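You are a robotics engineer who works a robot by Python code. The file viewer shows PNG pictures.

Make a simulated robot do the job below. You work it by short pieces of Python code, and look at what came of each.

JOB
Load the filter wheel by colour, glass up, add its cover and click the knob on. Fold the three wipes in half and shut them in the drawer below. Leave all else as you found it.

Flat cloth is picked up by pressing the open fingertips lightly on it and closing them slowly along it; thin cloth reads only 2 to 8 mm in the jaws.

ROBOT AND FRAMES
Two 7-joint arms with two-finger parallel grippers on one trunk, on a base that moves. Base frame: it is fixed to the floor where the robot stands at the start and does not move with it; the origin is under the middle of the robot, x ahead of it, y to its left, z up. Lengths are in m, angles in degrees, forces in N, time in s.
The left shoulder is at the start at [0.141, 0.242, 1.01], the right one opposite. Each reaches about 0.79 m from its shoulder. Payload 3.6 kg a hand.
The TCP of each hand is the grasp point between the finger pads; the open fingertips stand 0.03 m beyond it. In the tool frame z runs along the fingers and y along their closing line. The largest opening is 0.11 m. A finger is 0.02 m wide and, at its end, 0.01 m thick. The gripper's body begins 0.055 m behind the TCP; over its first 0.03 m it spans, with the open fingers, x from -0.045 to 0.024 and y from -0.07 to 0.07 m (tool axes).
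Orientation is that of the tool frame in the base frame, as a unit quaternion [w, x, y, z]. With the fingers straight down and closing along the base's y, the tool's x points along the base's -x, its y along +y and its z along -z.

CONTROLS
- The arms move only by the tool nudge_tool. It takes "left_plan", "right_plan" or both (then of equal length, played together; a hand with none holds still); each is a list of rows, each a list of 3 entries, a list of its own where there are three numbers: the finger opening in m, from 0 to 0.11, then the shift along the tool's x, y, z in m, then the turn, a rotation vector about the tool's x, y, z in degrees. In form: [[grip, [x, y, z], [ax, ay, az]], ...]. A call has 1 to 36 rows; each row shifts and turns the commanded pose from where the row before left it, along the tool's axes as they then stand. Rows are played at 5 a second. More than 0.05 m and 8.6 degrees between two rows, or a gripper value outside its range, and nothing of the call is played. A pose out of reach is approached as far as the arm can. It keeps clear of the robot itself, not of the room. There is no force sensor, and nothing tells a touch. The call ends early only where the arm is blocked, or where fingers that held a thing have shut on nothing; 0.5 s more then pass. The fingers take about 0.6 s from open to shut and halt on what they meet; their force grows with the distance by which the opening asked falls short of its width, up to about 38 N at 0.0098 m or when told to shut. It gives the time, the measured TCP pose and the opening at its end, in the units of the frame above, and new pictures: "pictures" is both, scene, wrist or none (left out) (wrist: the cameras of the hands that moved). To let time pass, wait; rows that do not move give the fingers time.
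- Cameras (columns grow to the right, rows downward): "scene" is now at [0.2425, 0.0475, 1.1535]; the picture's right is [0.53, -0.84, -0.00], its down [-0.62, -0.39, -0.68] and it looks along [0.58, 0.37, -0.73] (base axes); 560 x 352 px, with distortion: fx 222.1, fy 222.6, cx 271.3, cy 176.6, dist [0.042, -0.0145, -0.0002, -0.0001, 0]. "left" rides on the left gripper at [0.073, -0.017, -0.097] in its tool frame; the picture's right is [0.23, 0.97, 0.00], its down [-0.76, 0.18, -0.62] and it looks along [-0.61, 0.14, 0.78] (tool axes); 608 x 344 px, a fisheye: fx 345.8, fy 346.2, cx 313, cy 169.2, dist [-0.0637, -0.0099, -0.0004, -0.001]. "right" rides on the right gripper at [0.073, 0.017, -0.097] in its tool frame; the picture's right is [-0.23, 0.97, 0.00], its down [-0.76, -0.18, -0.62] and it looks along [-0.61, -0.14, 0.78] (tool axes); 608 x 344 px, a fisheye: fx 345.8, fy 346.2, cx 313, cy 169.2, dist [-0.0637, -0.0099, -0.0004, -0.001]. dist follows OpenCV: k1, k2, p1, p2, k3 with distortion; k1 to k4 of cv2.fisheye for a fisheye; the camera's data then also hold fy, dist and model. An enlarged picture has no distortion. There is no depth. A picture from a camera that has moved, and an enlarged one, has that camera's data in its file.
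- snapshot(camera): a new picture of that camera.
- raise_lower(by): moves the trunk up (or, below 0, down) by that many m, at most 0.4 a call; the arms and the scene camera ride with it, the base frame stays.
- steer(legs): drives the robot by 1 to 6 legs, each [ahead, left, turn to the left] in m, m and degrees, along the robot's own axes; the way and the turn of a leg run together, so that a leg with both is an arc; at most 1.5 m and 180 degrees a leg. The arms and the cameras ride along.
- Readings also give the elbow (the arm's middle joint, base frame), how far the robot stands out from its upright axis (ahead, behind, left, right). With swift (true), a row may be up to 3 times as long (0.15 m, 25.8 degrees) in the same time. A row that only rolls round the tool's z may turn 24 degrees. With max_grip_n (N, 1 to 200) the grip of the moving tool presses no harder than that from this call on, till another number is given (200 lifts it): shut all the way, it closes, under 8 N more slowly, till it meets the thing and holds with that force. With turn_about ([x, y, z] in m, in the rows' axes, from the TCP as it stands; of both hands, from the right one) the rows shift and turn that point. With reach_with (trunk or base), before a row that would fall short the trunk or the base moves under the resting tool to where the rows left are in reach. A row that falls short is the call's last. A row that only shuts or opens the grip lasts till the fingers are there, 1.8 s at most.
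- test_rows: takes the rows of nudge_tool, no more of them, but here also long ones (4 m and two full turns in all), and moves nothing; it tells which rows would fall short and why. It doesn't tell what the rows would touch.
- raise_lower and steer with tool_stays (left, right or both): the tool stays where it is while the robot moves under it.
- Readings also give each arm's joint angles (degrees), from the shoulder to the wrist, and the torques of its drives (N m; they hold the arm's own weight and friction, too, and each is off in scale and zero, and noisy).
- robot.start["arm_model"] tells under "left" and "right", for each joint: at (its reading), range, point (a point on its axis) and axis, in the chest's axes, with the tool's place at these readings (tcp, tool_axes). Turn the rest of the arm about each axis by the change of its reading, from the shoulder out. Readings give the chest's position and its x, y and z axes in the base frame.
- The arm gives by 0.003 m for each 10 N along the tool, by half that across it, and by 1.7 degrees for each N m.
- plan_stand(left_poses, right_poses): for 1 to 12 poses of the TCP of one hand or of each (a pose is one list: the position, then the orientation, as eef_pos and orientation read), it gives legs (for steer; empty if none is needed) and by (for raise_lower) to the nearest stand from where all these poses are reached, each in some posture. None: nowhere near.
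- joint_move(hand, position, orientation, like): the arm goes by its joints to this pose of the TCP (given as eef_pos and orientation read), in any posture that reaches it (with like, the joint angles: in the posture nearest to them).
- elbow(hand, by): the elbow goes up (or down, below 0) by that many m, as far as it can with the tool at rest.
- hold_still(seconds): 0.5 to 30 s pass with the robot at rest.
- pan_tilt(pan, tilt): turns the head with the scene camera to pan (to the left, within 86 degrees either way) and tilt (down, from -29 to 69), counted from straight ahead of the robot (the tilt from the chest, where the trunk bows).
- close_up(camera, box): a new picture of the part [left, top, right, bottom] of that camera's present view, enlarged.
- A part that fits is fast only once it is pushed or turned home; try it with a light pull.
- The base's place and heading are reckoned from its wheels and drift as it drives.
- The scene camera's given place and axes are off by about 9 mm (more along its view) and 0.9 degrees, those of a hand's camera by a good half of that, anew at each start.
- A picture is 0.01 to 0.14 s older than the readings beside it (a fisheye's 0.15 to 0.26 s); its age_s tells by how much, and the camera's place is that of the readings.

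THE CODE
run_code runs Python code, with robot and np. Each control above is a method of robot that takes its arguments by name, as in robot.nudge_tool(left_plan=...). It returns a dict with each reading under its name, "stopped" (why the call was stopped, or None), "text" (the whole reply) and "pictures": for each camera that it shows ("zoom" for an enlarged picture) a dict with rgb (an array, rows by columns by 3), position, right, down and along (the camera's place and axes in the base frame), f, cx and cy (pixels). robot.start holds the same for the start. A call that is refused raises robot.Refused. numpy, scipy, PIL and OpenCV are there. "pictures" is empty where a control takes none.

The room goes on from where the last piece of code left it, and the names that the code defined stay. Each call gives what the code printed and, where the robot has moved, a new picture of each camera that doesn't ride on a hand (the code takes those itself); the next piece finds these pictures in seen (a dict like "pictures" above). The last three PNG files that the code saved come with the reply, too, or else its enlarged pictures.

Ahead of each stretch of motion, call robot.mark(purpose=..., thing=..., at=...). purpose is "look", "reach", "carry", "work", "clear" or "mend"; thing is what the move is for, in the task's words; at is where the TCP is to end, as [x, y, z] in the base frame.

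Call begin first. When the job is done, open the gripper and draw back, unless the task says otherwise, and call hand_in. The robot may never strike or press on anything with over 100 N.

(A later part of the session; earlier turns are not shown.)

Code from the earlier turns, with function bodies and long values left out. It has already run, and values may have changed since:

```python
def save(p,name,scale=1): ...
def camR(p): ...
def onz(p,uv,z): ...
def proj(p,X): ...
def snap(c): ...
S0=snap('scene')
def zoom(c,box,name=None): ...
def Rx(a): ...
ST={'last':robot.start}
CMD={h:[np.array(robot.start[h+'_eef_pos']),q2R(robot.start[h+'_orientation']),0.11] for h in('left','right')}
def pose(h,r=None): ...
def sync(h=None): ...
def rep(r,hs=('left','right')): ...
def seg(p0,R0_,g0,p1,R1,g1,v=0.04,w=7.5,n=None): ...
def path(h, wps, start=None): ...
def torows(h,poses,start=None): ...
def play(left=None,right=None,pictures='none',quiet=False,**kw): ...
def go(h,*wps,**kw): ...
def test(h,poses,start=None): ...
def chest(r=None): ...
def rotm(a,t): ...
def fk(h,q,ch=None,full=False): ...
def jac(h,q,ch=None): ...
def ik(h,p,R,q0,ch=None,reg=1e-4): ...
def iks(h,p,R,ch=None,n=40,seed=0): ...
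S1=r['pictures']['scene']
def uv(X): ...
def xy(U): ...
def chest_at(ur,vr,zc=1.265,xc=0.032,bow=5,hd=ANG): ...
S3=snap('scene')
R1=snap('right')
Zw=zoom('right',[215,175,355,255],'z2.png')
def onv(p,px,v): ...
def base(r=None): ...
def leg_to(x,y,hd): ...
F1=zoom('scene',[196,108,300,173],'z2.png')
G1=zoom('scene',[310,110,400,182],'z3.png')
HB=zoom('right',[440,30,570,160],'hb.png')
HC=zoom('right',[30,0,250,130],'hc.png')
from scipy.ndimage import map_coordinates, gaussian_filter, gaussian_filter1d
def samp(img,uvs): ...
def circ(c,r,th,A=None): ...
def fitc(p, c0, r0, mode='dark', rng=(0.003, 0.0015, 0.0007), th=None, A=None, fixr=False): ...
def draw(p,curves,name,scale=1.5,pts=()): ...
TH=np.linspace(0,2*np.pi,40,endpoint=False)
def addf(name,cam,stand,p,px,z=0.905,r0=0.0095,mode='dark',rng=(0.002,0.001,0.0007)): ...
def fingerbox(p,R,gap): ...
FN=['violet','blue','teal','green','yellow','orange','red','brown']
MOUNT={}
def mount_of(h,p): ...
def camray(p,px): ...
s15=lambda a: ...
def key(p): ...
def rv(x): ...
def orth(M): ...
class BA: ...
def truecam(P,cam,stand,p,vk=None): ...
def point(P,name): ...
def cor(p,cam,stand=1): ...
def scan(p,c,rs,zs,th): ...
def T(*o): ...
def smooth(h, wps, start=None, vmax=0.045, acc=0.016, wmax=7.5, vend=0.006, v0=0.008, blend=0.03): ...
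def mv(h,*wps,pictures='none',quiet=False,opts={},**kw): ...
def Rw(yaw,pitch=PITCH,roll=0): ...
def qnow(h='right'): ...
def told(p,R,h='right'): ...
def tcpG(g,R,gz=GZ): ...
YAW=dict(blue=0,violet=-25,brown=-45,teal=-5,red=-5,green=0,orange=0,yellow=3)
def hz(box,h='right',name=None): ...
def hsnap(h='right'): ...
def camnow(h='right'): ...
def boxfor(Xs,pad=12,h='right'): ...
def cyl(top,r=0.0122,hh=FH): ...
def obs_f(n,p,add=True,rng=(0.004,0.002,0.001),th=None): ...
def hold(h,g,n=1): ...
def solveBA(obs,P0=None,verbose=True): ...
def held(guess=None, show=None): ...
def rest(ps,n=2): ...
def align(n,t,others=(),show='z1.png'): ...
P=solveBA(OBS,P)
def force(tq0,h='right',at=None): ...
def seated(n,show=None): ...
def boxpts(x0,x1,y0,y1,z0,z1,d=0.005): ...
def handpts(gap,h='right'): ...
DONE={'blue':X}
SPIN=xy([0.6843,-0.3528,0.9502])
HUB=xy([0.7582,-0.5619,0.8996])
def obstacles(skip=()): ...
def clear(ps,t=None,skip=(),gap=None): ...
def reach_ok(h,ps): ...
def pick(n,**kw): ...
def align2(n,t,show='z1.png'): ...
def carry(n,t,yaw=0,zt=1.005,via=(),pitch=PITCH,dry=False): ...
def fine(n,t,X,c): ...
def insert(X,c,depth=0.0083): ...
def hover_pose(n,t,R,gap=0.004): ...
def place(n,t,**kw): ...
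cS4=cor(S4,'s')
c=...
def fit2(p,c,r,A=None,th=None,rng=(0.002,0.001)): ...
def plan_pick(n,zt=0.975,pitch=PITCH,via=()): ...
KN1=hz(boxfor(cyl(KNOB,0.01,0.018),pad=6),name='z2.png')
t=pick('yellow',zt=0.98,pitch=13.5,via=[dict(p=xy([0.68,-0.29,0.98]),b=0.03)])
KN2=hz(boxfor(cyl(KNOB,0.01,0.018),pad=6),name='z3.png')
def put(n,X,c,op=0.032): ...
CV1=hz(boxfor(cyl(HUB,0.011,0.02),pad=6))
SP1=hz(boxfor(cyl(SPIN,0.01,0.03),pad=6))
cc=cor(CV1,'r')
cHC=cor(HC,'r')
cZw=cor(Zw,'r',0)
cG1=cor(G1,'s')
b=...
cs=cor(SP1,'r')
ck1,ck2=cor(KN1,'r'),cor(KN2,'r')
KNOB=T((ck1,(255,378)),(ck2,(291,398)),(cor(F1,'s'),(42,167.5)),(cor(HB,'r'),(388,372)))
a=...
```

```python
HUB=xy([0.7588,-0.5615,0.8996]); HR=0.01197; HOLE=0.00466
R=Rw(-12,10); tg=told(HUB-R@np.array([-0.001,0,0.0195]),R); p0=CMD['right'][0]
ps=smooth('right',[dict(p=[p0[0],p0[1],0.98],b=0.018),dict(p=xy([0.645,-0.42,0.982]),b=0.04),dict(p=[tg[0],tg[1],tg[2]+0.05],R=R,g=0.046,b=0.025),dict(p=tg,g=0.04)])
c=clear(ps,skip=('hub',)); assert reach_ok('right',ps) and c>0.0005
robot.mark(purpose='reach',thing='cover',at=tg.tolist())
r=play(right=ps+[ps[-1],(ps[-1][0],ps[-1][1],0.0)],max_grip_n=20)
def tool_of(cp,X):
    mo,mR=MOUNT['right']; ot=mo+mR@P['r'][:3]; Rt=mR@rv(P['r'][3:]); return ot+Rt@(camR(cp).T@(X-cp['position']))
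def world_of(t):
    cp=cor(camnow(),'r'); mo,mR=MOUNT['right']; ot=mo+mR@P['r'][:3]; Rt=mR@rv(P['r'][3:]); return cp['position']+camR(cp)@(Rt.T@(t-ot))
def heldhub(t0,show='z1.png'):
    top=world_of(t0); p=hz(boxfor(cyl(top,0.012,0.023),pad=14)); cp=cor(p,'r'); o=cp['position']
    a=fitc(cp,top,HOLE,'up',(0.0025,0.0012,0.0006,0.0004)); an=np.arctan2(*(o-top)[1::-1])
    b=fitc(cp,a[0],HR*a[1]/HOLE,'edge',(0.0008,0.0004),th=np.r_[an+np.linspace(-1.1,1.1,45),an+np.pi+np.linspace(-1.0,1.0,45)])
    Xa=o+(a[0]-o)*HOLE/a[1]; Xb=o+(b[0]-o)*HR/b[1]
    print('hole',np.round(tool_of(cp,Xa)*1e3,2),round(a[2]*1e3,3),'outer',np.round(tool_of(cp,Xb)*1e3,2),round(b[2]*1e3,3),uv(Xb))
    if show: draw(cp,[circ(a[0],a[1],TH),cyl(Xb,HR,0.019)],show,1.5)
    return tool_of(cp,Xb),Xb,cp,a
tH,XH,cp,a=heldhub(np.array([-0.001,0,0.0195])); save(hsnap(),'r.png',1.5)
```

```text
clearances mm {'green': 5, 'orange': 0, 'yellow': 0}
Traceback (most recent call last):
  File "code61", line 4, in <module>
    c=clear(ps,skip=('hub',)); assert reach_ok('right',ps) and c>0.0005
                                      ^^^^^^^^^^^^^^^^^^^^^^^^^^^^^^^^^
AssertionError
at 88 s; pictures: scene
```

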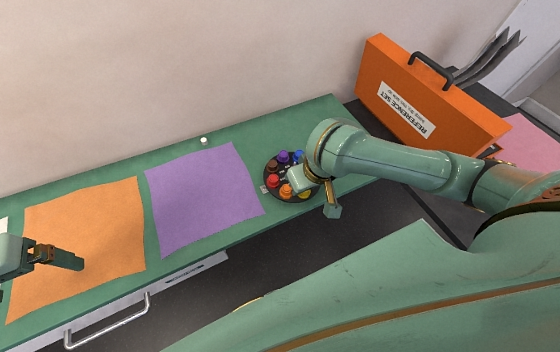

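```python
off=(jac('right',qnow())@P['dq'])[:3]; print(off)
_c=CMD['right'][0].copy(); CMD['right'][0]=_c+off
c=clear([(p+off,R_,g) for p,R_,g in ps],skip=('hub',)); CMD['right'][0]=_c
assert reach_ok('right',ps) and c>0.0005
robot.mark(purpose='reach',thing='cover',at=tg.tolist())
r=play(right=ps+[ps[-1],(ps[-1][0],ps[-1][1],0.0)],max_grip_n=20)
def tool_of(cp,X):
    mo,mR=MOUNT['right']; ot=mo+mR@P['r'][:3]; Rt=mR@rv(P['r'][3:]); return ot+Rt@(camR(cp).T@(X-cp['position']))
def world_of(t):
    cp=cor(camnow(),'r'); mo,mR=MOUNT['right']; ot=mo+mR@P['r'][:3]; Rt=mR@rv(P['r'][3:]); return cp['position']+camR(cp)@(Rt.T@(t-ot))
def heldhub(t0,show='z1.png'):
    top=world_of(t0); p=hz(boxfor(cyl(top,0.012,0.023),pad=14)); cp=cor(p,'r'); o=cp['position']
    a=fitc(cp,top,HOLE,'up',(0.0025,0.0012,0.0006,0.0004)); an=np.arctan2(*(o-top)[1::-1])
    b=fitc(cp,a[0],HR*a[1]/HOLE,'edge',(0.0008,0.0004),th=np.r_[an+np.linspace(-1.1,1.1,45),an+np.pi+np.linspace(-1.0,1.0,45)])
    Xa=o+(a[0]-o)*HOLE/a[1]; Xb=o+(b[0]-o)*HR/b[1]
    print('hole',np.round(tool_of(cp,Xa)*1e3,2),round(a[2]*1e3,3),'outer',np.round(tool_of(cp,Xb)*1e3,2),round(b[2]*1e3,3),uv(Xb))
    if show: draw(cp,[circ(a[0],a[1],TH),cyl(Xb,HR,0.019)],show,1.5)
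    return tool_of(cp,Xb),Xb,cp,a
tH,XH,cp,a=heldhub(np.array([-0.001,0,0.0195])); save(hsnap(),'r.png',1.5)
```

```text
[-0.0009 -0.0021 -0.002 ]
clearances mm {'green': 3, 'orange': 2, 'yellow': 2}
t 91.5 stopped: None
  right [ 0.8554 -0.3911  0.9209] err mm [-0.1 -0.7  0.3] deg [ 0.1 -0.2  0.2] gap 0.0228 j [23.9, 52.1, -19.5, 98.2, 84.7, -108.3, 64.9] tq [7.85, 11.96, 5.99, 2.95, -0.13, 0.2, 0.12]
hole [ 0.27 -0.26 18.54] 0.015 outer [-0.81 -0.44 20.21] 0.033 [ 0.7583 -0.5625  0.8992]
at 91 s; pictures: scene, z1.png, r.png
```

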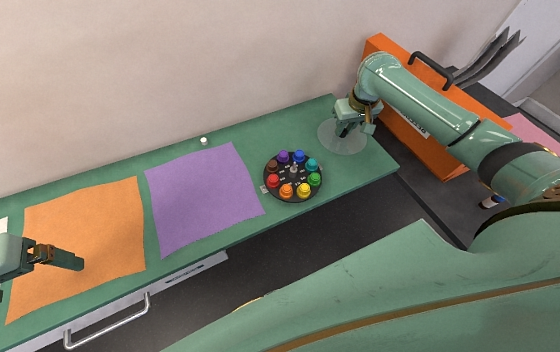

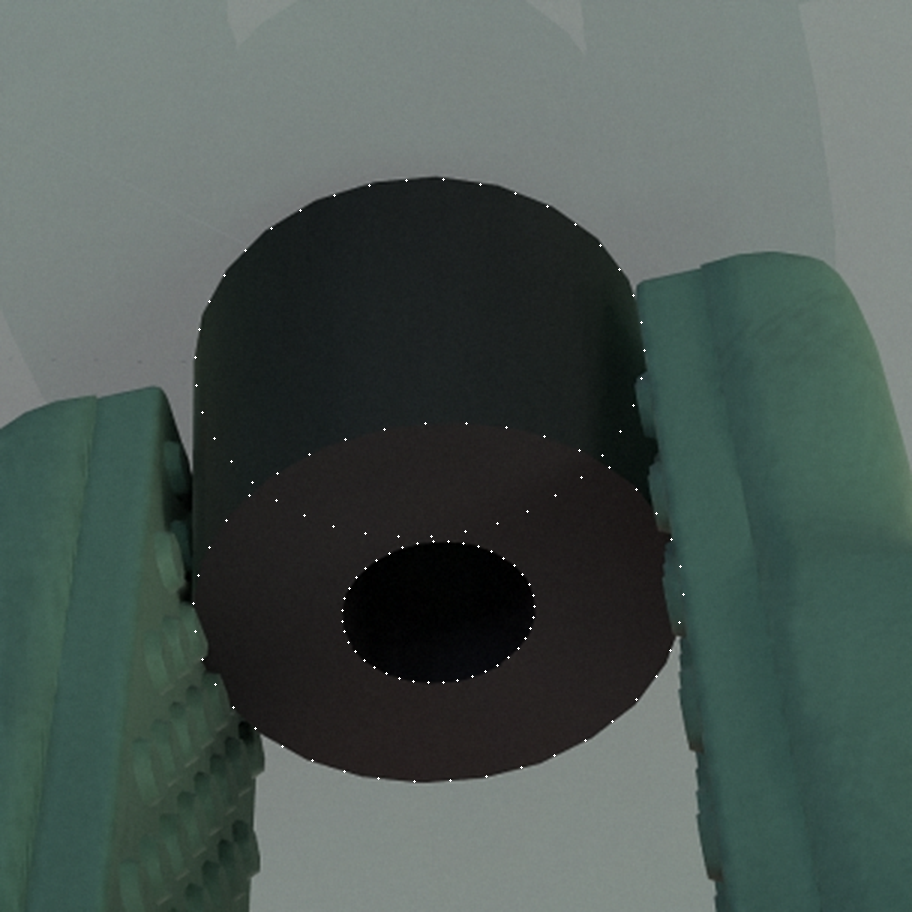

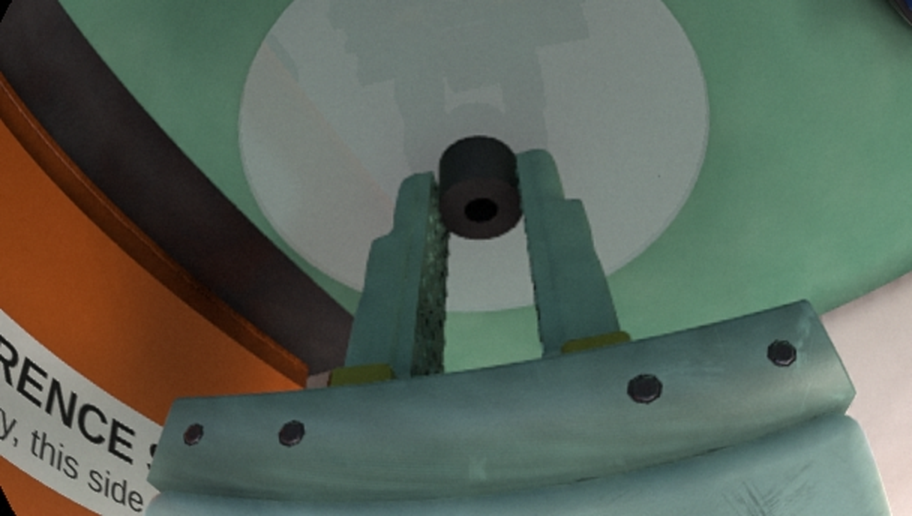

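```python
CH=0.0225; tH=np.array([-0.0007,-0.00043,0.02])
WC=np.r_[P['wh'][:2],0.9502]+xy([0.0013,0.0001,0])
R=Rw(0,10); hp=told(WC+[0,0,0.004+CH]-R@tH,R); p0=CMD['right'][0]
ps=smooth('right',[dict(p=p0+[0,0,0.085],b=0.04),dict(p=hp+[0,0,0.016],R=R,b=0.014),dict(p=hp)],vmax=0.035)
assert reach_ok('right',ps)
robot.mark(purpose='carry',thing='cover',at=(hp-[0,0,0.033]).tolist())
r=play(right=rest(ps)); ST['tq0']=r['right_joint torques']
tH2,XH,cp,a=heldhub(tH,show=None)
def spindle_view(XH,show='z1.png'):
    cn=cor(camnow(),'r'); o=cn['position']; ds=[]
    for m in FN:
        Xm=DONE[m]; U=proj(cn,circ(Xm,0.0125,TH))
        if U[:,1].min()<3 or U[:,1].max()>190: continue
        q=cor(hz(boxfor(circ(Xm,0.018,TH),pad=6)),'r'); rm=P['rf'][0]
        c,r,res,k=fit2(q,Xm,rm,rng=(0.003,))[:4]; d=o+(c-o)*rm/r-Xm
        print('  ',m,'size',np.round(uv(d)*1e3,2),'plane',np.round(uv(c-Xm)*1e3,2),round(res*1e3,3),k)
    col=WC-[0,0,0.0296]
    p=hz(boxfor(np.vstack([circ(col,0.012,TH),cyl(XH,0.012,CH)]),pad=6)); cp=cor(p,'r'); an=np.arctan2(*(o-col)[1::-1])
    c,r,res,k=fitc(cp,col,0.010,'edge',(0.002,0.001,0.0005),th=an+np.linspace(-2.2,2.2,90))
    print('collar d',np.round(uv(c-col)*1e3,2),r,res,k,'hub - collar',np.round(uv(XH-c)*1e3,2))
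    draw(cp,[circ(c,r,TH),cyl(XH,HR,CH),circ(c,0.004,TH),circ(c+[0,0,0.027],0.004,TH)],show,1.5)
    return c
c=spindle_view(XH); save(hsnap(),'r.png',1.5)
```

```text
t 94.1 stopped: None
  right [ 0.7397 -0.202   0.999 ] err mm [ 0.1 -0.   0.6] deg [-0.3 -0.1 -0.1] gap 0.0228 j [44.1, 45.5, -47.9, 129.6, 105.3, -136.1, 114.3] tq [8.2, 5.41, 5.77, 2.64, -0.12, -0.09, 0.05]
hole [ 0.24 -0.29 18.62] 0.014 outer [-0.92 -0.51 20.41] 0.035 [ 0.6856 -0.3525  0.9768]
   violet size [ 0.8  -2.31 -0.89] plane [-0.05 -2.21  0.  ] 0.189 89
   blue size [ 1.2  -0.51 -1.3 ] plane [ 0.1  -0.06  0.  ] 0.088 88
   teal size [ 0.51  0.34 -1.6 ] plane [-0.47  1.06  0.  ] 0.019 90
   green size [ 0.04 -0.24 -0.57] plane [-0.16 -0.04  0.  ] 0.015 90
   red size [-0.43 -0.11 -0.57] plane [-0.77 -0.26  0.  ] 0.031 90
   brown size [ 0.44  0.08 -0.12] plane [0.34 0.06 0.  ] 0.039 90
collar d [0.   0.06 0.  ] 0.009962260448898884 3.372326827680728e-05 90 hub - collar [ 0.35 -0.06 56.23]
at 94 s; pictures: scene, z1.png, r.png
```

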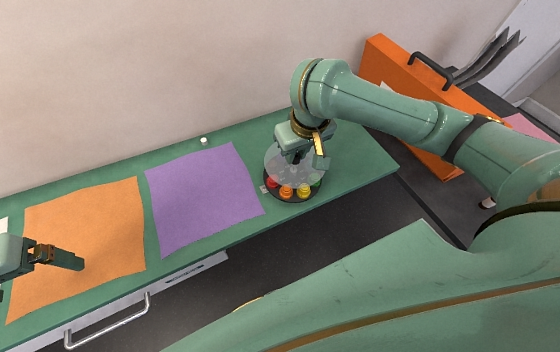

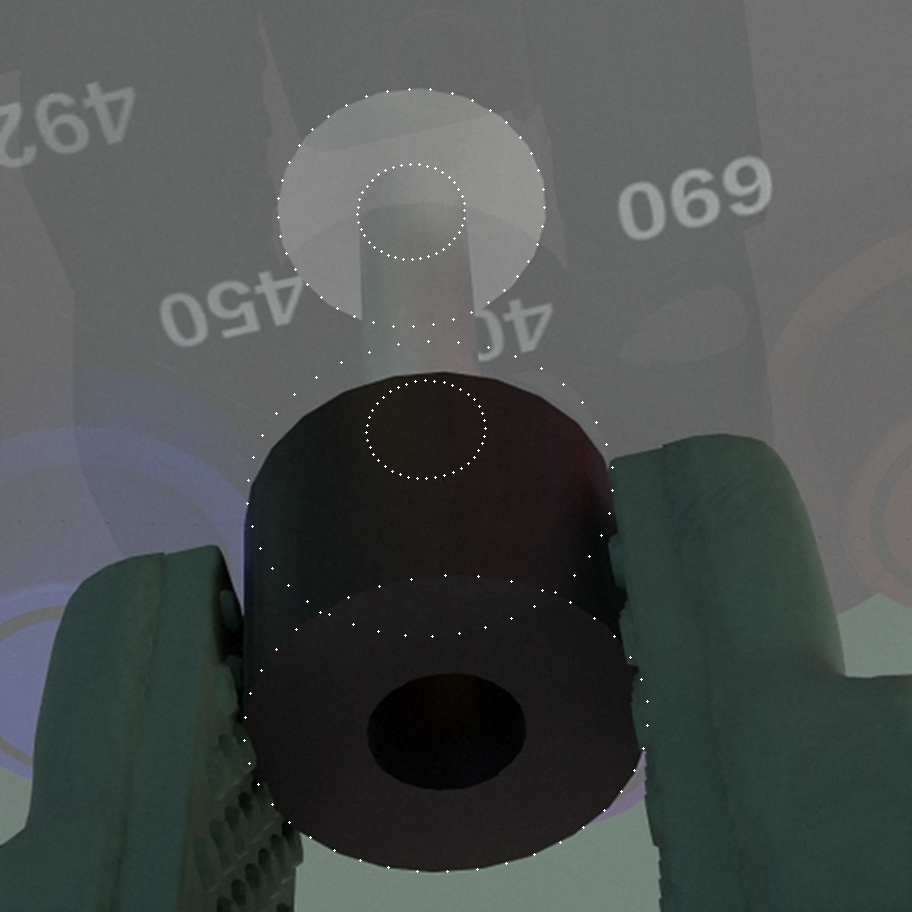

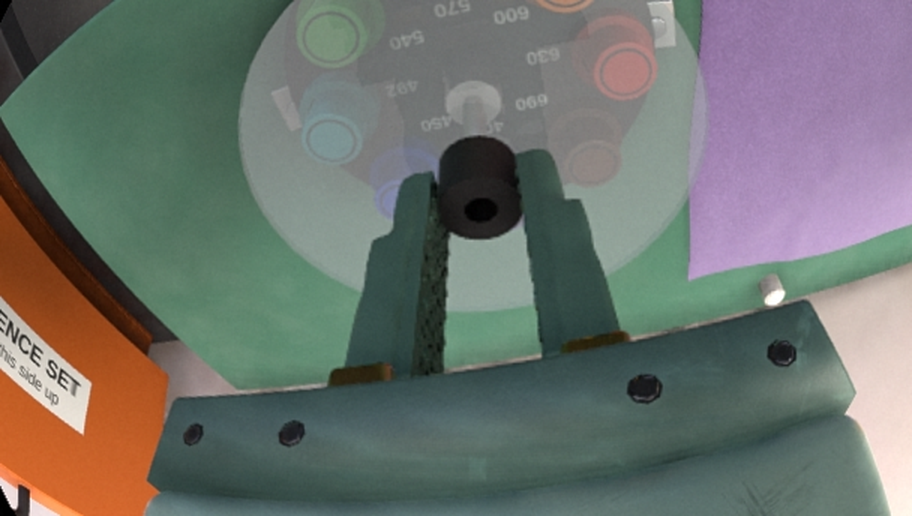

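```python
p0=CMD['right'][0].copy(); d=c-XH; d[2]=0
r=play(right=smooth('right',[dict(p=p0+0.6*d+[0,0,-0.011],v=0.004)],v0=0.003,vend=0.004)); F=force(ST['tq0'],at=XH-[0,0,0.03]); print(F)
assert (pose('right')[0]-CMD['right'][0])[2]<0.0018 and F[2]<4
r=play(right=rest(smooth('right',[dict(p=p0+0.6*d+[0,0,-0.0335],v=0.007)],v0=0.004,vend=0.003),1)); F=force(ST['tq0'],at=XH-[0,0,0.05]); print(F)
tH2,XH2,cp,a=heldhub(tH); save(hsnap(),'r.png',1.5)
```

```text
t 95.0 stopped: None
  right [ 0.7399 -0.202   0.9882] err mm [ 0.6 -0.   0.8] deg [-0.3 -0.2 -0.1] gap 0.0228 j [41.8, 45.0, -47.4, 128.9, 102.2, -134.8, 112.3] tq [8.24, 4.38, 5.8, 2.73, -0.13, -0.05, 0.04]
[-0.455  -0.5878  0.01  ]
t 96.2 stopped: None
  right [ 0.7395 -0.202   0.9655] err mm [ 0.2 -0.   0.6] deg [-0.2 -0.2 -0.1] gap 0.0228 j [36.8, 43.4, -45.4, 127.4, 96.2, -132.8, 107.9] tq [8.17, 5.63, 5.13, 3.12, -0.11, -0.13, 0.15]
[ 0.9885  0.4389 -0.6503]
hole [ 0.11 -0.3  18.88] 0.036 outer [-0.75 -0.47 20.18] 0.034 [ 0.6851 -0.3523  0.9434]
at 96 s; pictures: scene, z1.png, r.png
```

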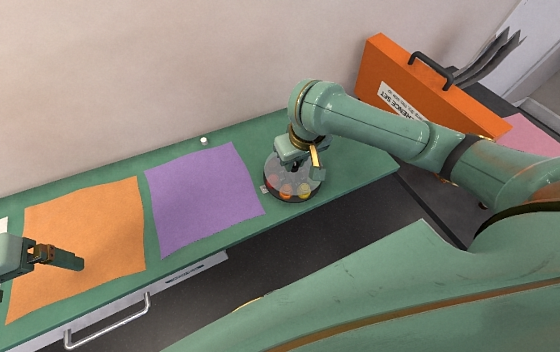

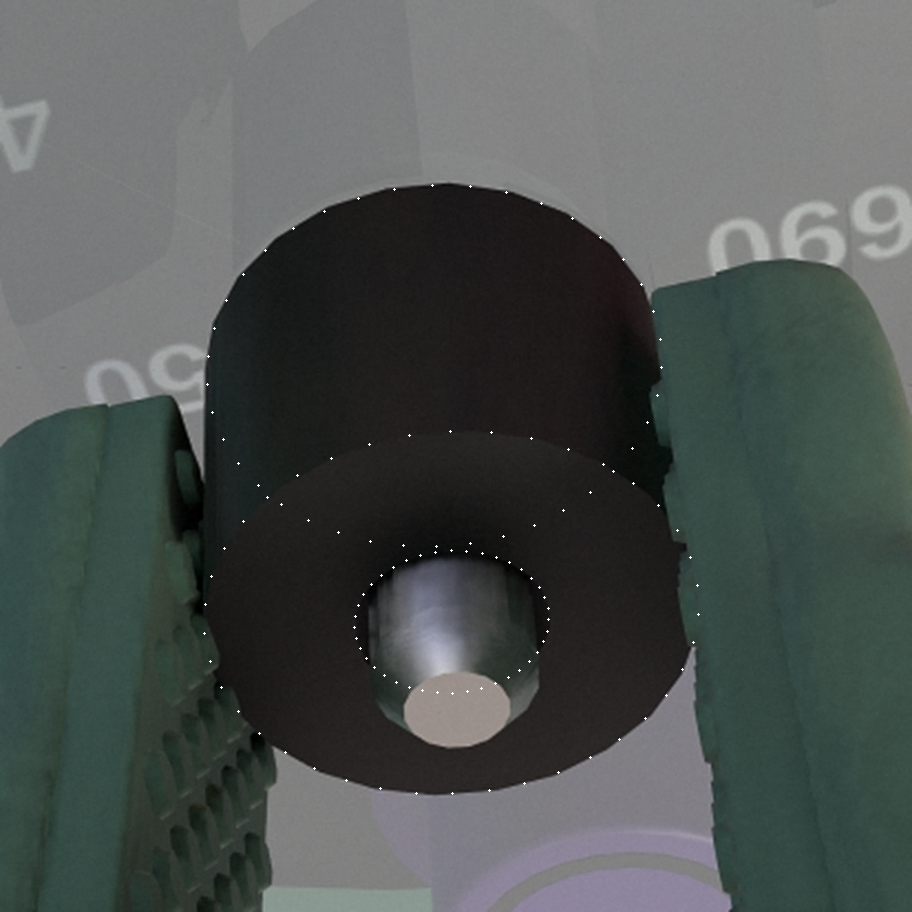

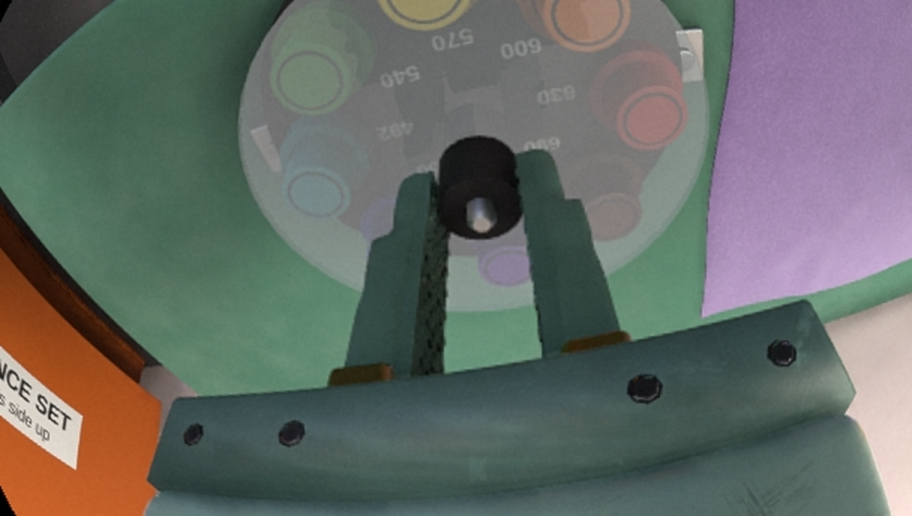

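```python
r=play(right=rest(smooth('right',[dict(d=[0,0,-0.0025],v=0.002)],v0=0.002,vend=0.002),1)); F=force(ST['tq0'],at=XH-[0,0,0.05]); print(F)
robot.mark(purpose='clear',thing='cover',at=(CMD['right'][0]+[0,0,0.04]).tolist())
p0=CMD['right'][0].copy()
r=play(right=[(p0+[0,0,0.001],CMD['right'][1],0.038)]*2)
tH2,XH2,cp,a=heldhub(tH)
s=fitc(cp,WC,0.0022,'dn',(0.0015,0.0007,0.0003)); print('spindle tip',uv(s[0]),s[1:])
```

```text
t 96.9 stopped: None
  right [ 0.7399 -0.2018  0.9647] err mm [0.6 0.2 2.3] deg [-0.2 -0.4 -0.2] gap 0.0228 j [36.6, 43.4, -45.4, 127.3, 95.6, -132.5, 107.7] tq [7.11, 5.0, 3.91, 2.92, 0.19, 0.07, 0.14]
[ 1.7396 -0.2955  2.2806]
t 97.5 stopped: None
  right [ 0.7402 -0.2027  0.9641] err mm [ 0.9 -0.7  0.7] deg [-0.1  0.2 -0.2] gap 0.0376 j [36.6, 43.5, -45.2, 127.1, 96.1, -132.3, 107.4] tq [8.04, 5.77, 5.2, 3.26, -0.07, 0.01, 0.08]
hole [-0.63 -0.65 18.74] 0.043 outer [-1.15 -0.74 19.38] 0.027 [ 0.6856 -0.3536  0.9427]
spindle tip [ 0.6863 -0.3535  0.9502] (np.float64(0.002529867760784696), np.float64(1.9018915869874285e-05), np.int64(89))
at 98 s; pictures: scene, z1.png
```

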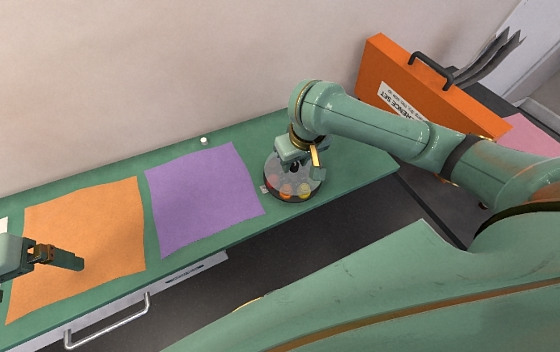

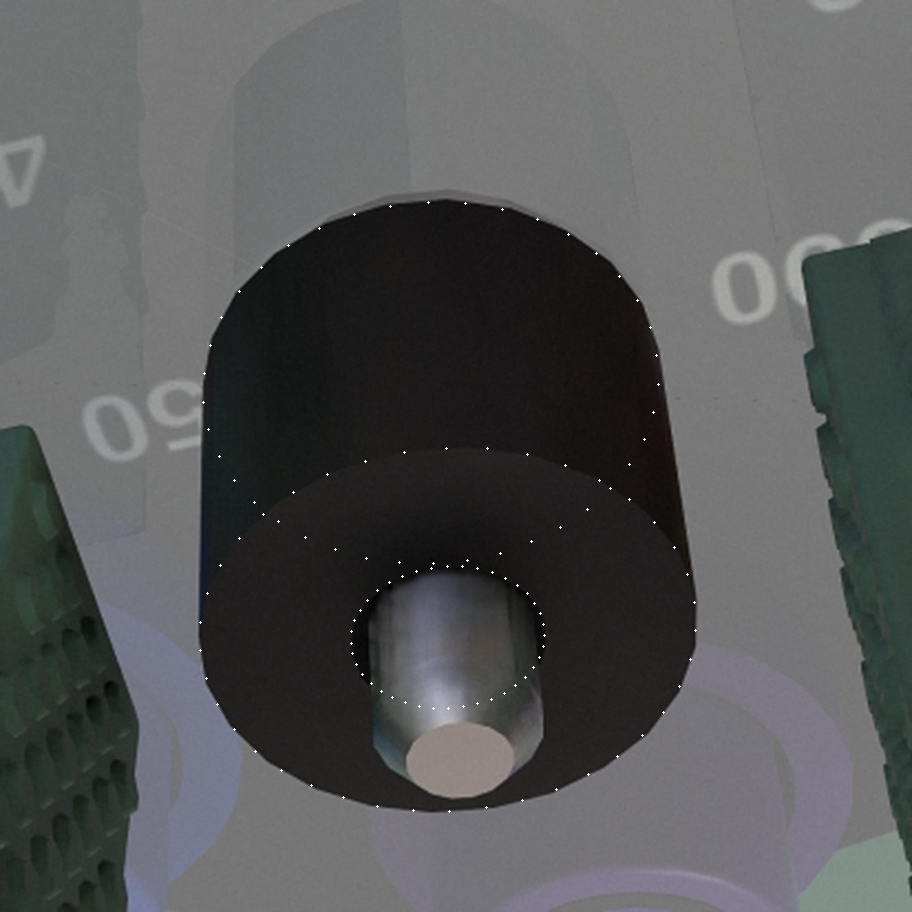

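```python
print('wall',uv(onz(ck2,[(0,572),(608,455)],0.8775)),uv(onz(ck1,[(0,492),(608,376)],0.8775)))
KNOB=xy([0.8972,-0.1703,0.8954]); KH=0.0178; TK=np.array([-0.001,0,0.021])
HUB=XH2.copy()
R=Rw(1,15); tg=told(KNOB-R@TK,R); p0=CMD['right'][0]
ps=smooth('right',[dict(p=[p0[0],p0[1],1.005],b=0.012),dict(p=xy([0.75,-0.29,1.003]),b=0.05),dict(p=[tg[0],tg[1],tg[2]+0.05],R=R,g=0.038,b=0.025),dict(p=tg,g=0.034)])
c=clear(ps,skip=('knob',)); assert reach_ok('right',ps) and c>0.001
robot.mark(purpose='reach',thing='knob',at=tg.tolist())
r=play(right=ps+[ps[-1],(ps[-1][0],ps[-1][1],0.0)],max_grip_n=38)
def heldknob(t0,show='z1.png'):
    top=world_of(t0); p=hz(boxfor(cyl(top,0.009,KH),pad=16)); cp=cor(p,'r'); o=cp['position']; an=np.arctan2(*(o-top)[1::-1])
    img=gaussian_filter(p['rgb'].astype(float),(1,1,0)); tt=an+np.linspace(-1.5,1.5,30); t2=an+np.pi+np.linspace(-1.2,1.2,24); t3=np.linspace(0,6.28,40)
    def sc(x):
        s=0
        for rr,dz,th in((0.007,0,t3),(0.009,-0.002,tt)):
            s+=np.minimum(np.linalg.norm(samp(img,proj(cp,circ(x+[0,0,dz],rr+0.00025,th)))-samp(img,proj(cp,circ(x+[0,0,dz],rr-0.00025,th))),axis=1),25).mean()
        return s
    gs=np.arange(-0.003,0.0031,0.0003); best=max(((sc(top+[a,b,0]),a,b) for a in gs for b in gs)); c=top+[best[1],best[2],0]
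    a=fitc(cp,c,0.007,'edge',(0.0006,0.0004)); X=o+(a[0]-o)*0.00698/a[1]
    b=fitc(cp,X-[0,0,0.002],0.009,'edge',(0.0006,0.0004),th=an+np.linspace(-1.5,1.5,60))
    print('knob top in tool',np.round(tool_of(cp,X)*1e3,2),round(a[2]*1e3,3),'shoulder r',round(b[1]*1e3,2),np.round(uv(b[0]-X)*1e3,2),'world',uv(X),'base',X[2]-scan(cp,X,[0.009],X[2]+np.arange(-0.02,-0.014,0.0001),an+np.linspace(-1.1,1.1,30))[0][1])
    if show: draw(cp,[circ(X,0.007,TH),cyl(X-[0,0,0.002],0.009,KH-0.002)],show,1.5)
    return tool_of(cp,X),X,cp
tK,XK,cp=heldknob(TK)
```

```text
wall [[ 0.9331 -0.1931  0.8775]
 [ 0.9319 -0.1252  0.8775]] [[ 0.9333 -0.1951  0.8775]
 [ 0.9321 -0.0764  0.8775]]
clearances mm {'spindle': 10, 'collar': 16, 'hub': 5, 'wall': 17}
t 100.7 stopped: None
  right [0.9072 0.0197 0.9195] err mm [ 0.3 -0.6  0.7] deg [-0.1 -0.  -0.2] gap 0.0167 j [60.2, -1.3, -53.6, 55.4, 62.2, -100.9, 73.4] tq [13.05, -3.77, 3.83, 4.32, -0.11, 0.05, 0.09]
knob top in tool [-0.97 -0.49 20.45] 0.045 shoulder r 8.82 [-0.23 -0.11 -2.  ] world [ 0.8969 -0.1712  0.8964] base 0.01706795248982107
at 101 s; pictures: scene, z1.png
```

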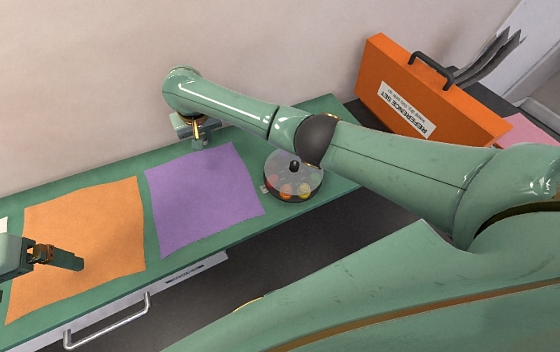

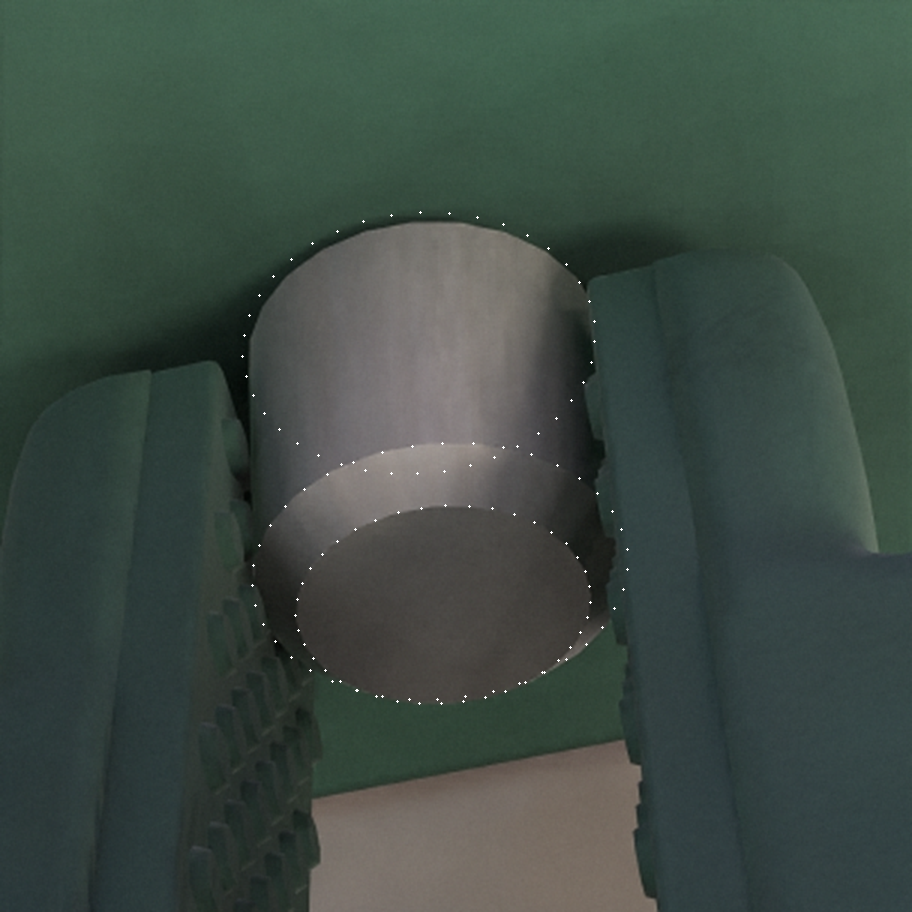

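```python
KH=0.0171; tK=np.array([-0.0012,-0.0005,0.0208])
R=Rw(0,15); hp=told(WC+xy([0.0002,-0.0002,0.0048+KH])-R@tK,R); p0=CMD['right'][0]
ps=smooth('right',[dict(p=p0+xy([-0.005,0,0.075]),b=0.04),dict(p=hp+[0,0,0.02],R=R,b=0.018),dict(p=hp)])
assert reach_ok('right',ps)
robot.mark(purpose='carry',thing='knob',at=(hp-[0,0,0.012]).tolist())
r=play(right=rest(ps)); ST['tq0']=r['right_joint torques']
def knob_view(show='z2.png'):
    t,X,cp=heldknob(tK,show='z1.png'); X=world_of(tK*0.5+t*0.5)
    hub=np.r_[WC[:2],0.9427]; p=hz(boxfor(np.vstack([cyl(hub,0.012,0.019),cyl(X,0.009,KH)]),pad=6)); cp=cor(p,'r'); o=cp['position']; an=np.arctan2(*(o-hub)[1::-1])
    b=fitc(cp,hub-[0,0,0.019],HR,'edge',(0.002,0.001,0.0005),th=an+np.linspace(-1.45,1.45,70),fixr=True)
    print('hub base d',np.round(uv(b[0]-hub)*1e3,2),round(b[2]*1e3,3))
    a=fitc(cp,np.r_[b[0][:2],hub[2]],HR,'edge',(0.001,0.0005),th=an+np.linspace(-1.7,1.7,70),fixr=True); print('hub top d',np.round(uv(a[0]-hub)*1e3,2),round(a[2]*1e3,3))
    for m in ('green','red','teal','brown'):
        Xm=DONE[m]; q=cor(hz(boxfor(circ(Xm,0.018,TH),pad=6)),'r'); rm=P['rf'][0]
        c,r,res,k=fit2(q,Xm,rm,rng=(0.003,))[:4]; d=o+(c-o)*rm/r-Xm
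        print('  ',m,'size',np.round(uv(d)*1e3,2),'plane',np.round(uv(c-Xm)*1e3,2),round(res*1e3,3),k)
    print('knob - hub',np.round(uv(X-a[0])*1e3,2),'bottom above hub',round((X[2]-KH-hub[2])*1e3,2))
    draw(cp,[circ(a[0],HR,TH),circ(b[0],HR,TH),circ(a[0],0.004,TH),cyl(X-[0,0,0.002],0.009,KH-0.002)],show,1.5)
    return X,a[0]
XK,hc=knob_view()
```

```text
t 103.3 stopped: None
  right [ 0.7378 -0.2029  0.9948] err mm [ 0.4 -0.5  0.8] deg [ 0.  -0.2  0.3] gap 0.0167 j [36.6, 43.9, -42.1, 133.1, 97.6, -137.1, 111.9] tq [7.28, 4.51, 5.11, 2.57, -0.22, 0.01, 0.02]
knob top in tool [-0.86 -0.55 20.27] 0.042 shoulder r 8.9 [-0.15 -0.03 -2.  ] world [ 0.6855 -0.3529  0.973 ] base 0.01699967103538136
hub base d [ -0.02   0.02 -19.  ] 0.031
hub top d [-0.03 -0.03  0.  ] 0.045
   green size [ 0.06 -0.04 -0.8 ] plane [-0.3   0.26  0.  ] 0.022 90
   red size [-0.41  0.03 -1.25] plane [-1.29 -0.33  0.  ] 0.033 90
   teal size [ 0.54  0.52 -1.97] plane [-0.89  1.46  0.  ] 0.024 90
   brown size [ 0.43  0.26 -0.56] plane [-0.12  0.16  0.  ] 0.05 90
knob - hub [ 0.18 -0.57 30.33] bottom above hub 13.23
at 103 s; pictures: scene, z1.png, z2.png
```

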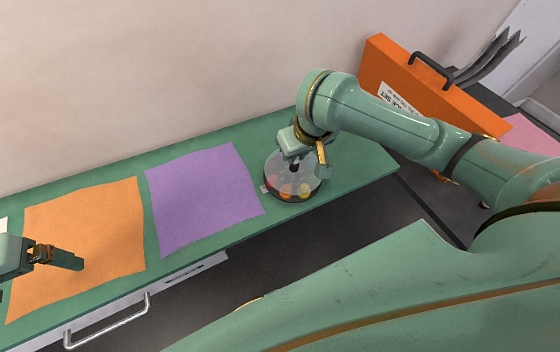

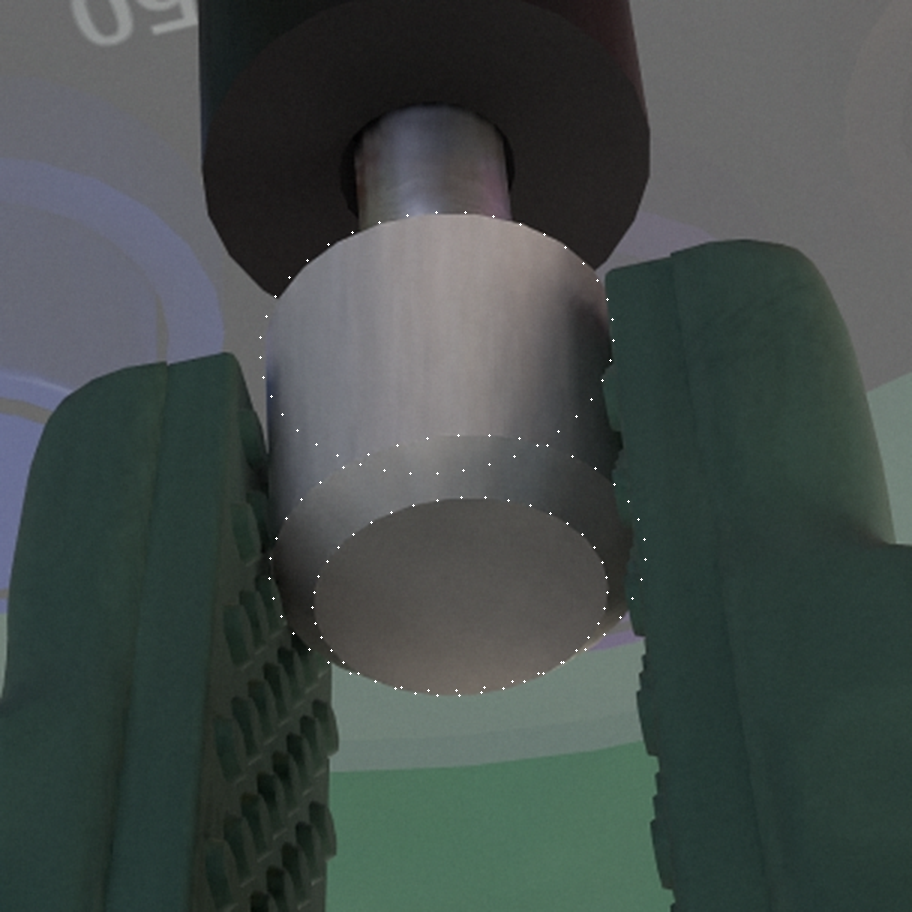

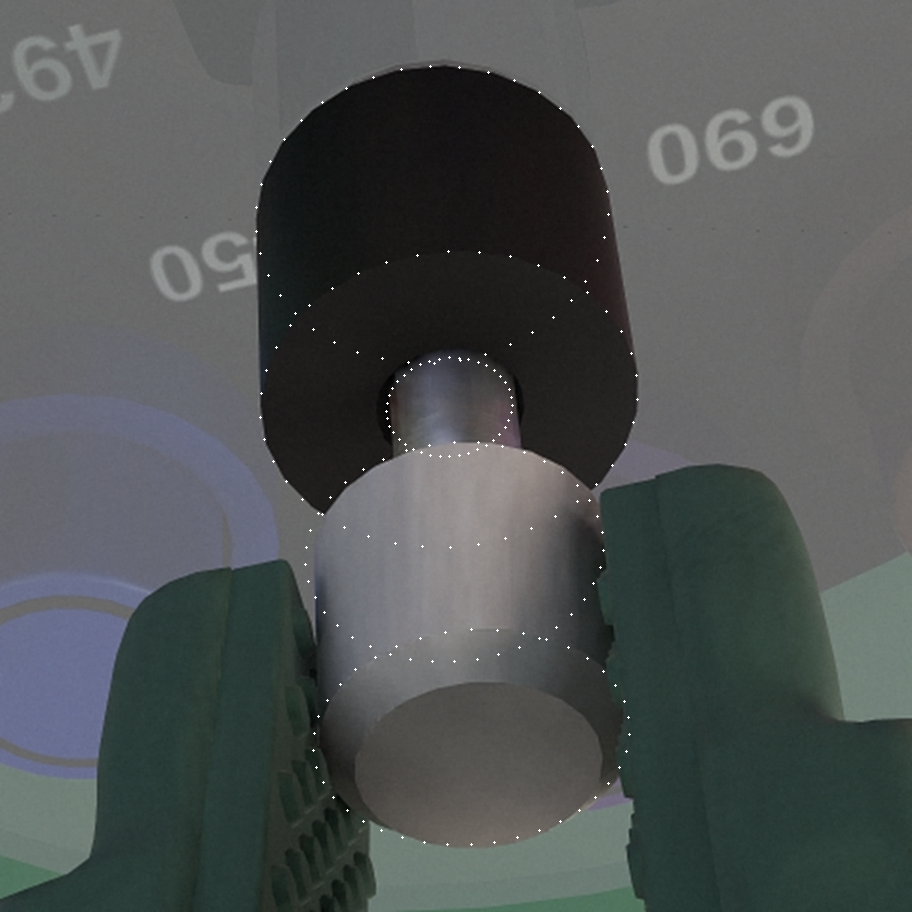

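```python
robot.mark(purpose='work',thing='knob',at=(CMD['right'][0]-[0,0,0.0135]).tolist())
pk0=CMD['right'][0].copy()+xy([0,0.0003,0]); z0=pose('right')[0][2]
def kstep(dz,v=0.004):
    r=play(right=smooth('right',[dict(p=pk0+[0,0,-dz],v=v)],v0=0.003,vend=0.003),quiet=True); F=force(ST['tq0'],at=XK-[0,0,0.025])
    print('cmd',dz,'sunk',round((z0-pose('right')[0][2])*1e3,1),'F',F,'gap',r['right_finger_gap'],r['stopped']); return z0-pose('right')[0][2],F
s,F=kstep(0.0105)
if s>0.008: s,F=kstep(0.018)
t,X,cp=heldknob(tK)
```

```text
cmd 0.0105 sunk 10.5 F [ 0.7773  0.8638 -0.7541] gap 0.0167 None
cmd 0.018 sunk 13.1 F [-1.0617 -0.5918 11.9653] gap 0.0167 None
knob top in tool [-1.08 -0.54 20.47] 0.02 shoulder r 8.7 [-0.34 -0.17 -2.  ] world [ 0.685  -0.3524  0.96  ] base 0.01712292661206327
at 105 s; pictures: scene, z1.png
```

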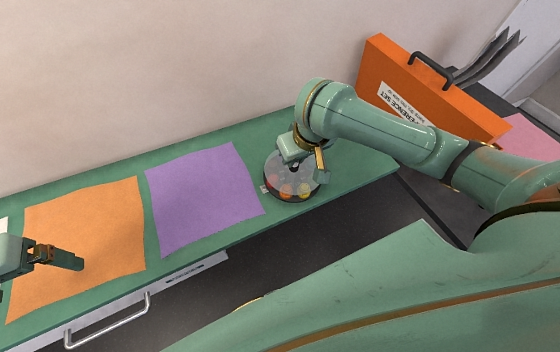

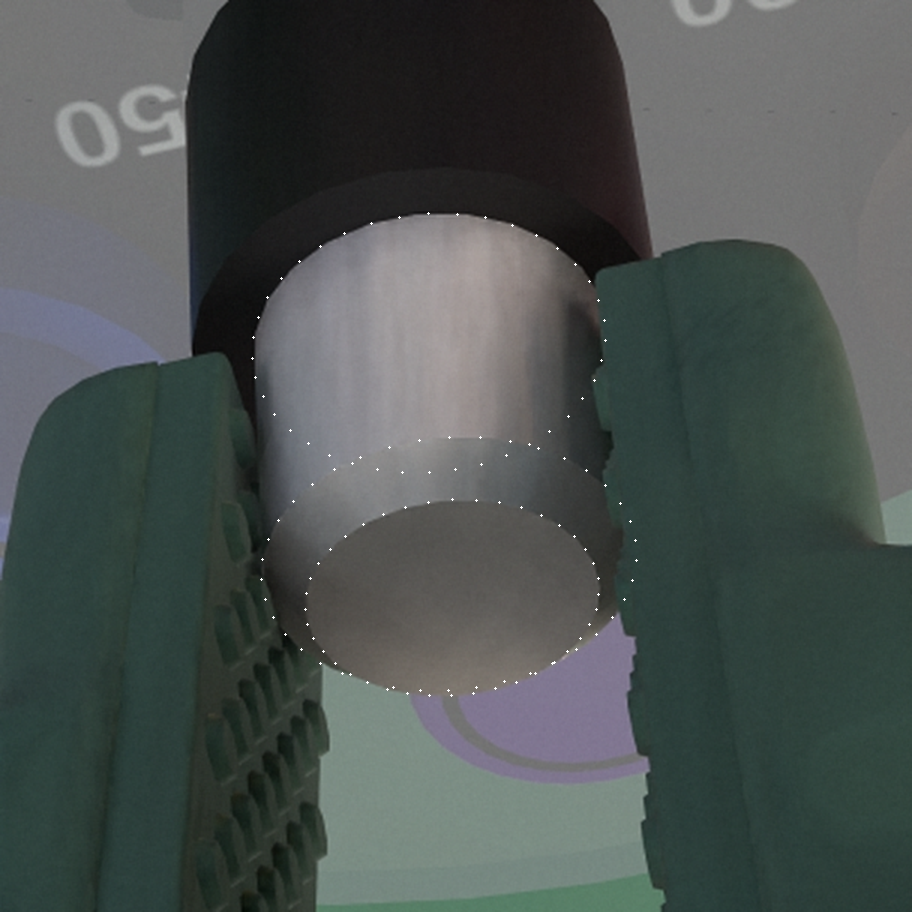

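```python
s,F=kstep(0.0225)
s1=s
s,F=kstep(0.0108,v=0.005)
r=play(right=hold('right',0.0,1),quiet=True); print('after rest sunk',(z0-pose('right')[0][2])*1e3,force(ST['tq0'],at=XK-[0,0,0.025]))
t,X,cp=heldknob(tK)
```

```text
cmd 0.0225 sunk 13.2 F [-1.2425 -0.0201 21.1085] gap 0.0167 None
cmd 0.0108 sunk 13.2 F [-0.4395  0.7868 -3.9907] gap 0.0167 None
after rest sunk 13.199999999999989 [ 0.6125  1.072  -5.8021]
knob top in tool [-1.31 -0.51 20.68] 0.03 shoulder r 8.92 [-0.13 -0.05 -2.  ] world [ 0.6855 -0.3524  0.9598] base 0.017222896219178496
at 107 s; pictures: scene, z1.png
```

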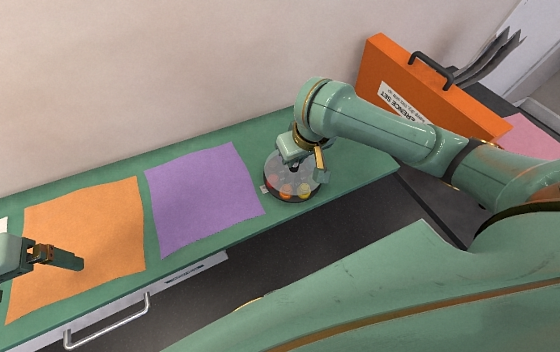

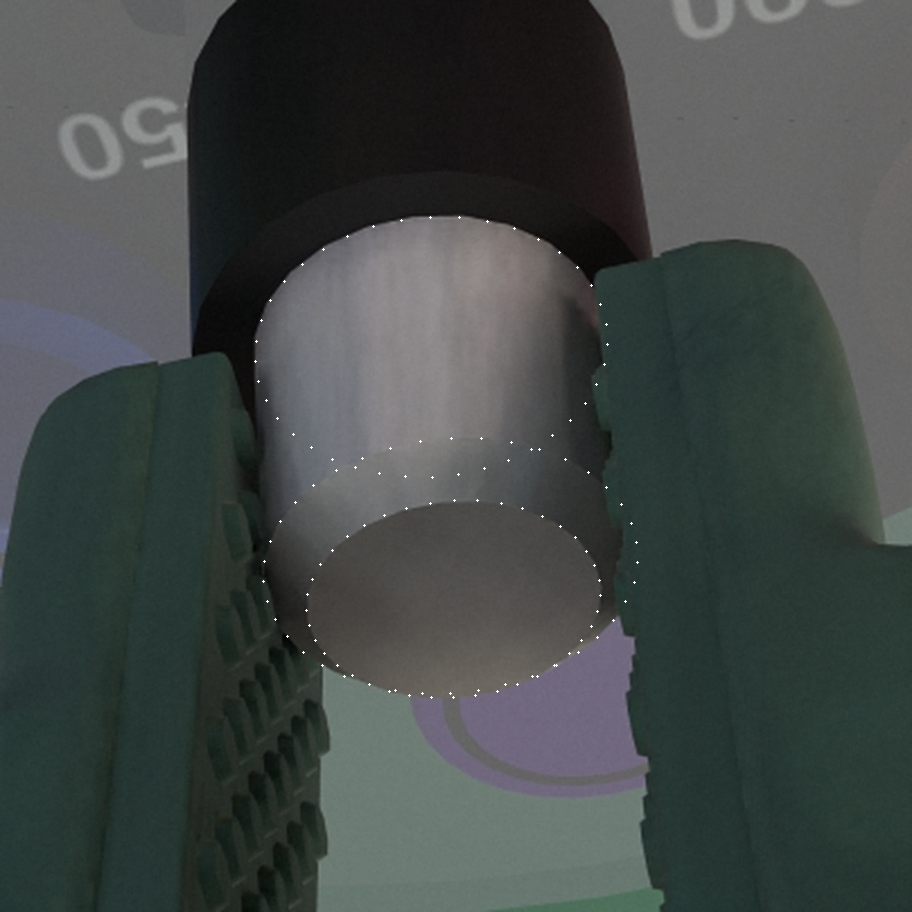

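```python
S5=snap('scene'); cS5=cor(S5,'s'); cS1=cor(S1,'s',0); cS0=cor(S0,'s',0); cS3=cor(S3,'s',0)
D1=zoom('scene',[50,235,240,352],'z1.png'); D2=zoom('scene',[130,125,290,265],'z2.png')
LL=hsnap('left'); save(LL,'l.png',1.5)
ZW=0.8805
print('purple',uv(onz(cS4,[(144.5,171),(231.5,142),(265,214),(161.5,259.5)],ZW)))
print('orange',uv(onz(cS4,[(25,208.5),(136.5,176),(145.5,269.5),(5,324)],ZW)))
print('white',uv(onz(cS1,[(3,232),(101,211.5),(78.5,278.5)],ZW)),uv(onz(cS0,[(175.5,56),(247,69),(201,112)],ZW)))
```

```text
purple [[ 0.8634  0.0041  0.8805]
 [ 0.8673 -0.2432  0.8805]
 [ 0.617  -0.2435  0.8805]
 [ 0.6131  0.0034  0.8805]]
orange [[0.8654 0.2738 0.8805]
 [0.8555 0.0253 0.8805]
 [0.6066 0.0371 0.8805]
 [0.6161 0.2859 0.8805]]
white [[0.8511 0.5582 0.8805]
 [0.8571 0.3085 0.8805]
 [0.6046 0.3036 0.8805]] [[0.8533 0.5569 0.8805]
 [0.8562 0.3094 0.8805]
 [0.6052 0.3059 0.8805]]
at 107 s; pictures: z1.png, z2.png, l.png
```

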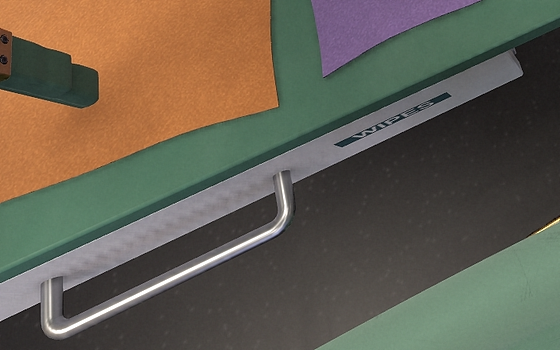

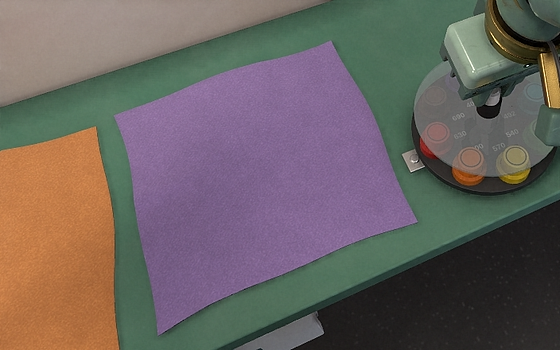

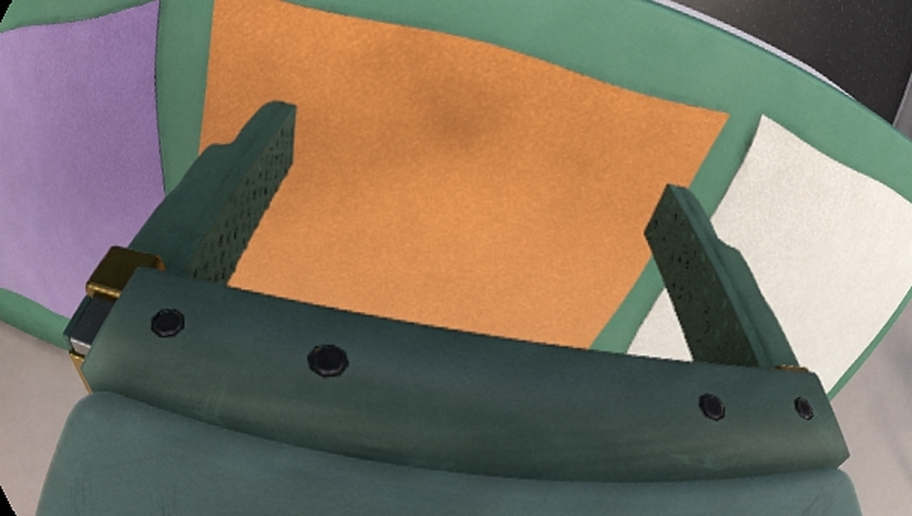

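```python
cD1,cD2=cor(D1,'s'),cor(D2,'s')
print('counter edge',uv(onz(cD1,[(0,262),(250,150),(560,8)],0.8775)),uv(onz(cD2,[(240,338),(560,187)],0.8775)))
print('left foot');T((cD1,(51,281)),(cS3,(80.5,226.5)),(cS1,(120,297)),(cS0,(227,155)))
print('right foot');T((cD1,(281,174)),(cS3,(140.5,194)),(cS1,(183,276)),(cS0,(293,172)))
print('left bend');T((cD1,(57,330)),(cS3,(83,234.5)),(cS1,(121,306)),(cS0,(223,164)))
print('right bend');T((cD1,(282,224)),(cS3,(143,203)),(cS1,(183.5,285)),(cS0,(290,182)))
print('front right bottom');T((cD1,(522,75)),(cS3,(203,168.5)))
print('front right bottom R');T((cD1,(522,75)),(cor(dict(R1,q=Zw['q'],ch=Zw['ch']),'r',0),(518,36)))
LF1=hz([150,50,230,130],'left','z1.png');LF2=hz([410,105,490,185],'left','z2.png');LF3=hz([440,30,560,130],'left','z3.png')
```

```text
counter edge [[ 0.5835  0.2124  0.8775]
 [ 0.5858  0.0595  0.8775]
 [ 0.5916 -0.1703  0.8775]] [[ 0.5827 -0.0601  0.8775]
 [ 0.5943 -0.3945  0.8775]]
left foot
[0.579  0.2369 0.7955] [0.0016, 0.0023, 0.0023, 0.0023]
right foot
[0.5831 0.0748 0.7957] [0.0005, 0.001, 0.0012, 0.0013]
left bend
[0.5453 0.229  0.8024] [0.0003, 0.0024, 0.0025, 0.0016]
right bend
[0.5455 0.0738 0.8052] [0.0018, 0.003, 0.002, 0.0023]
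front right bottom
[ 0.5866 -0.1195  0.7575] [0.0006, 0.0006]
front right bottom R
[ 0.5866 -0.1195  0.7598] [0.0004, 0.0004]
at 107 s; pictures: z1.png, z2.png, z3.png
```

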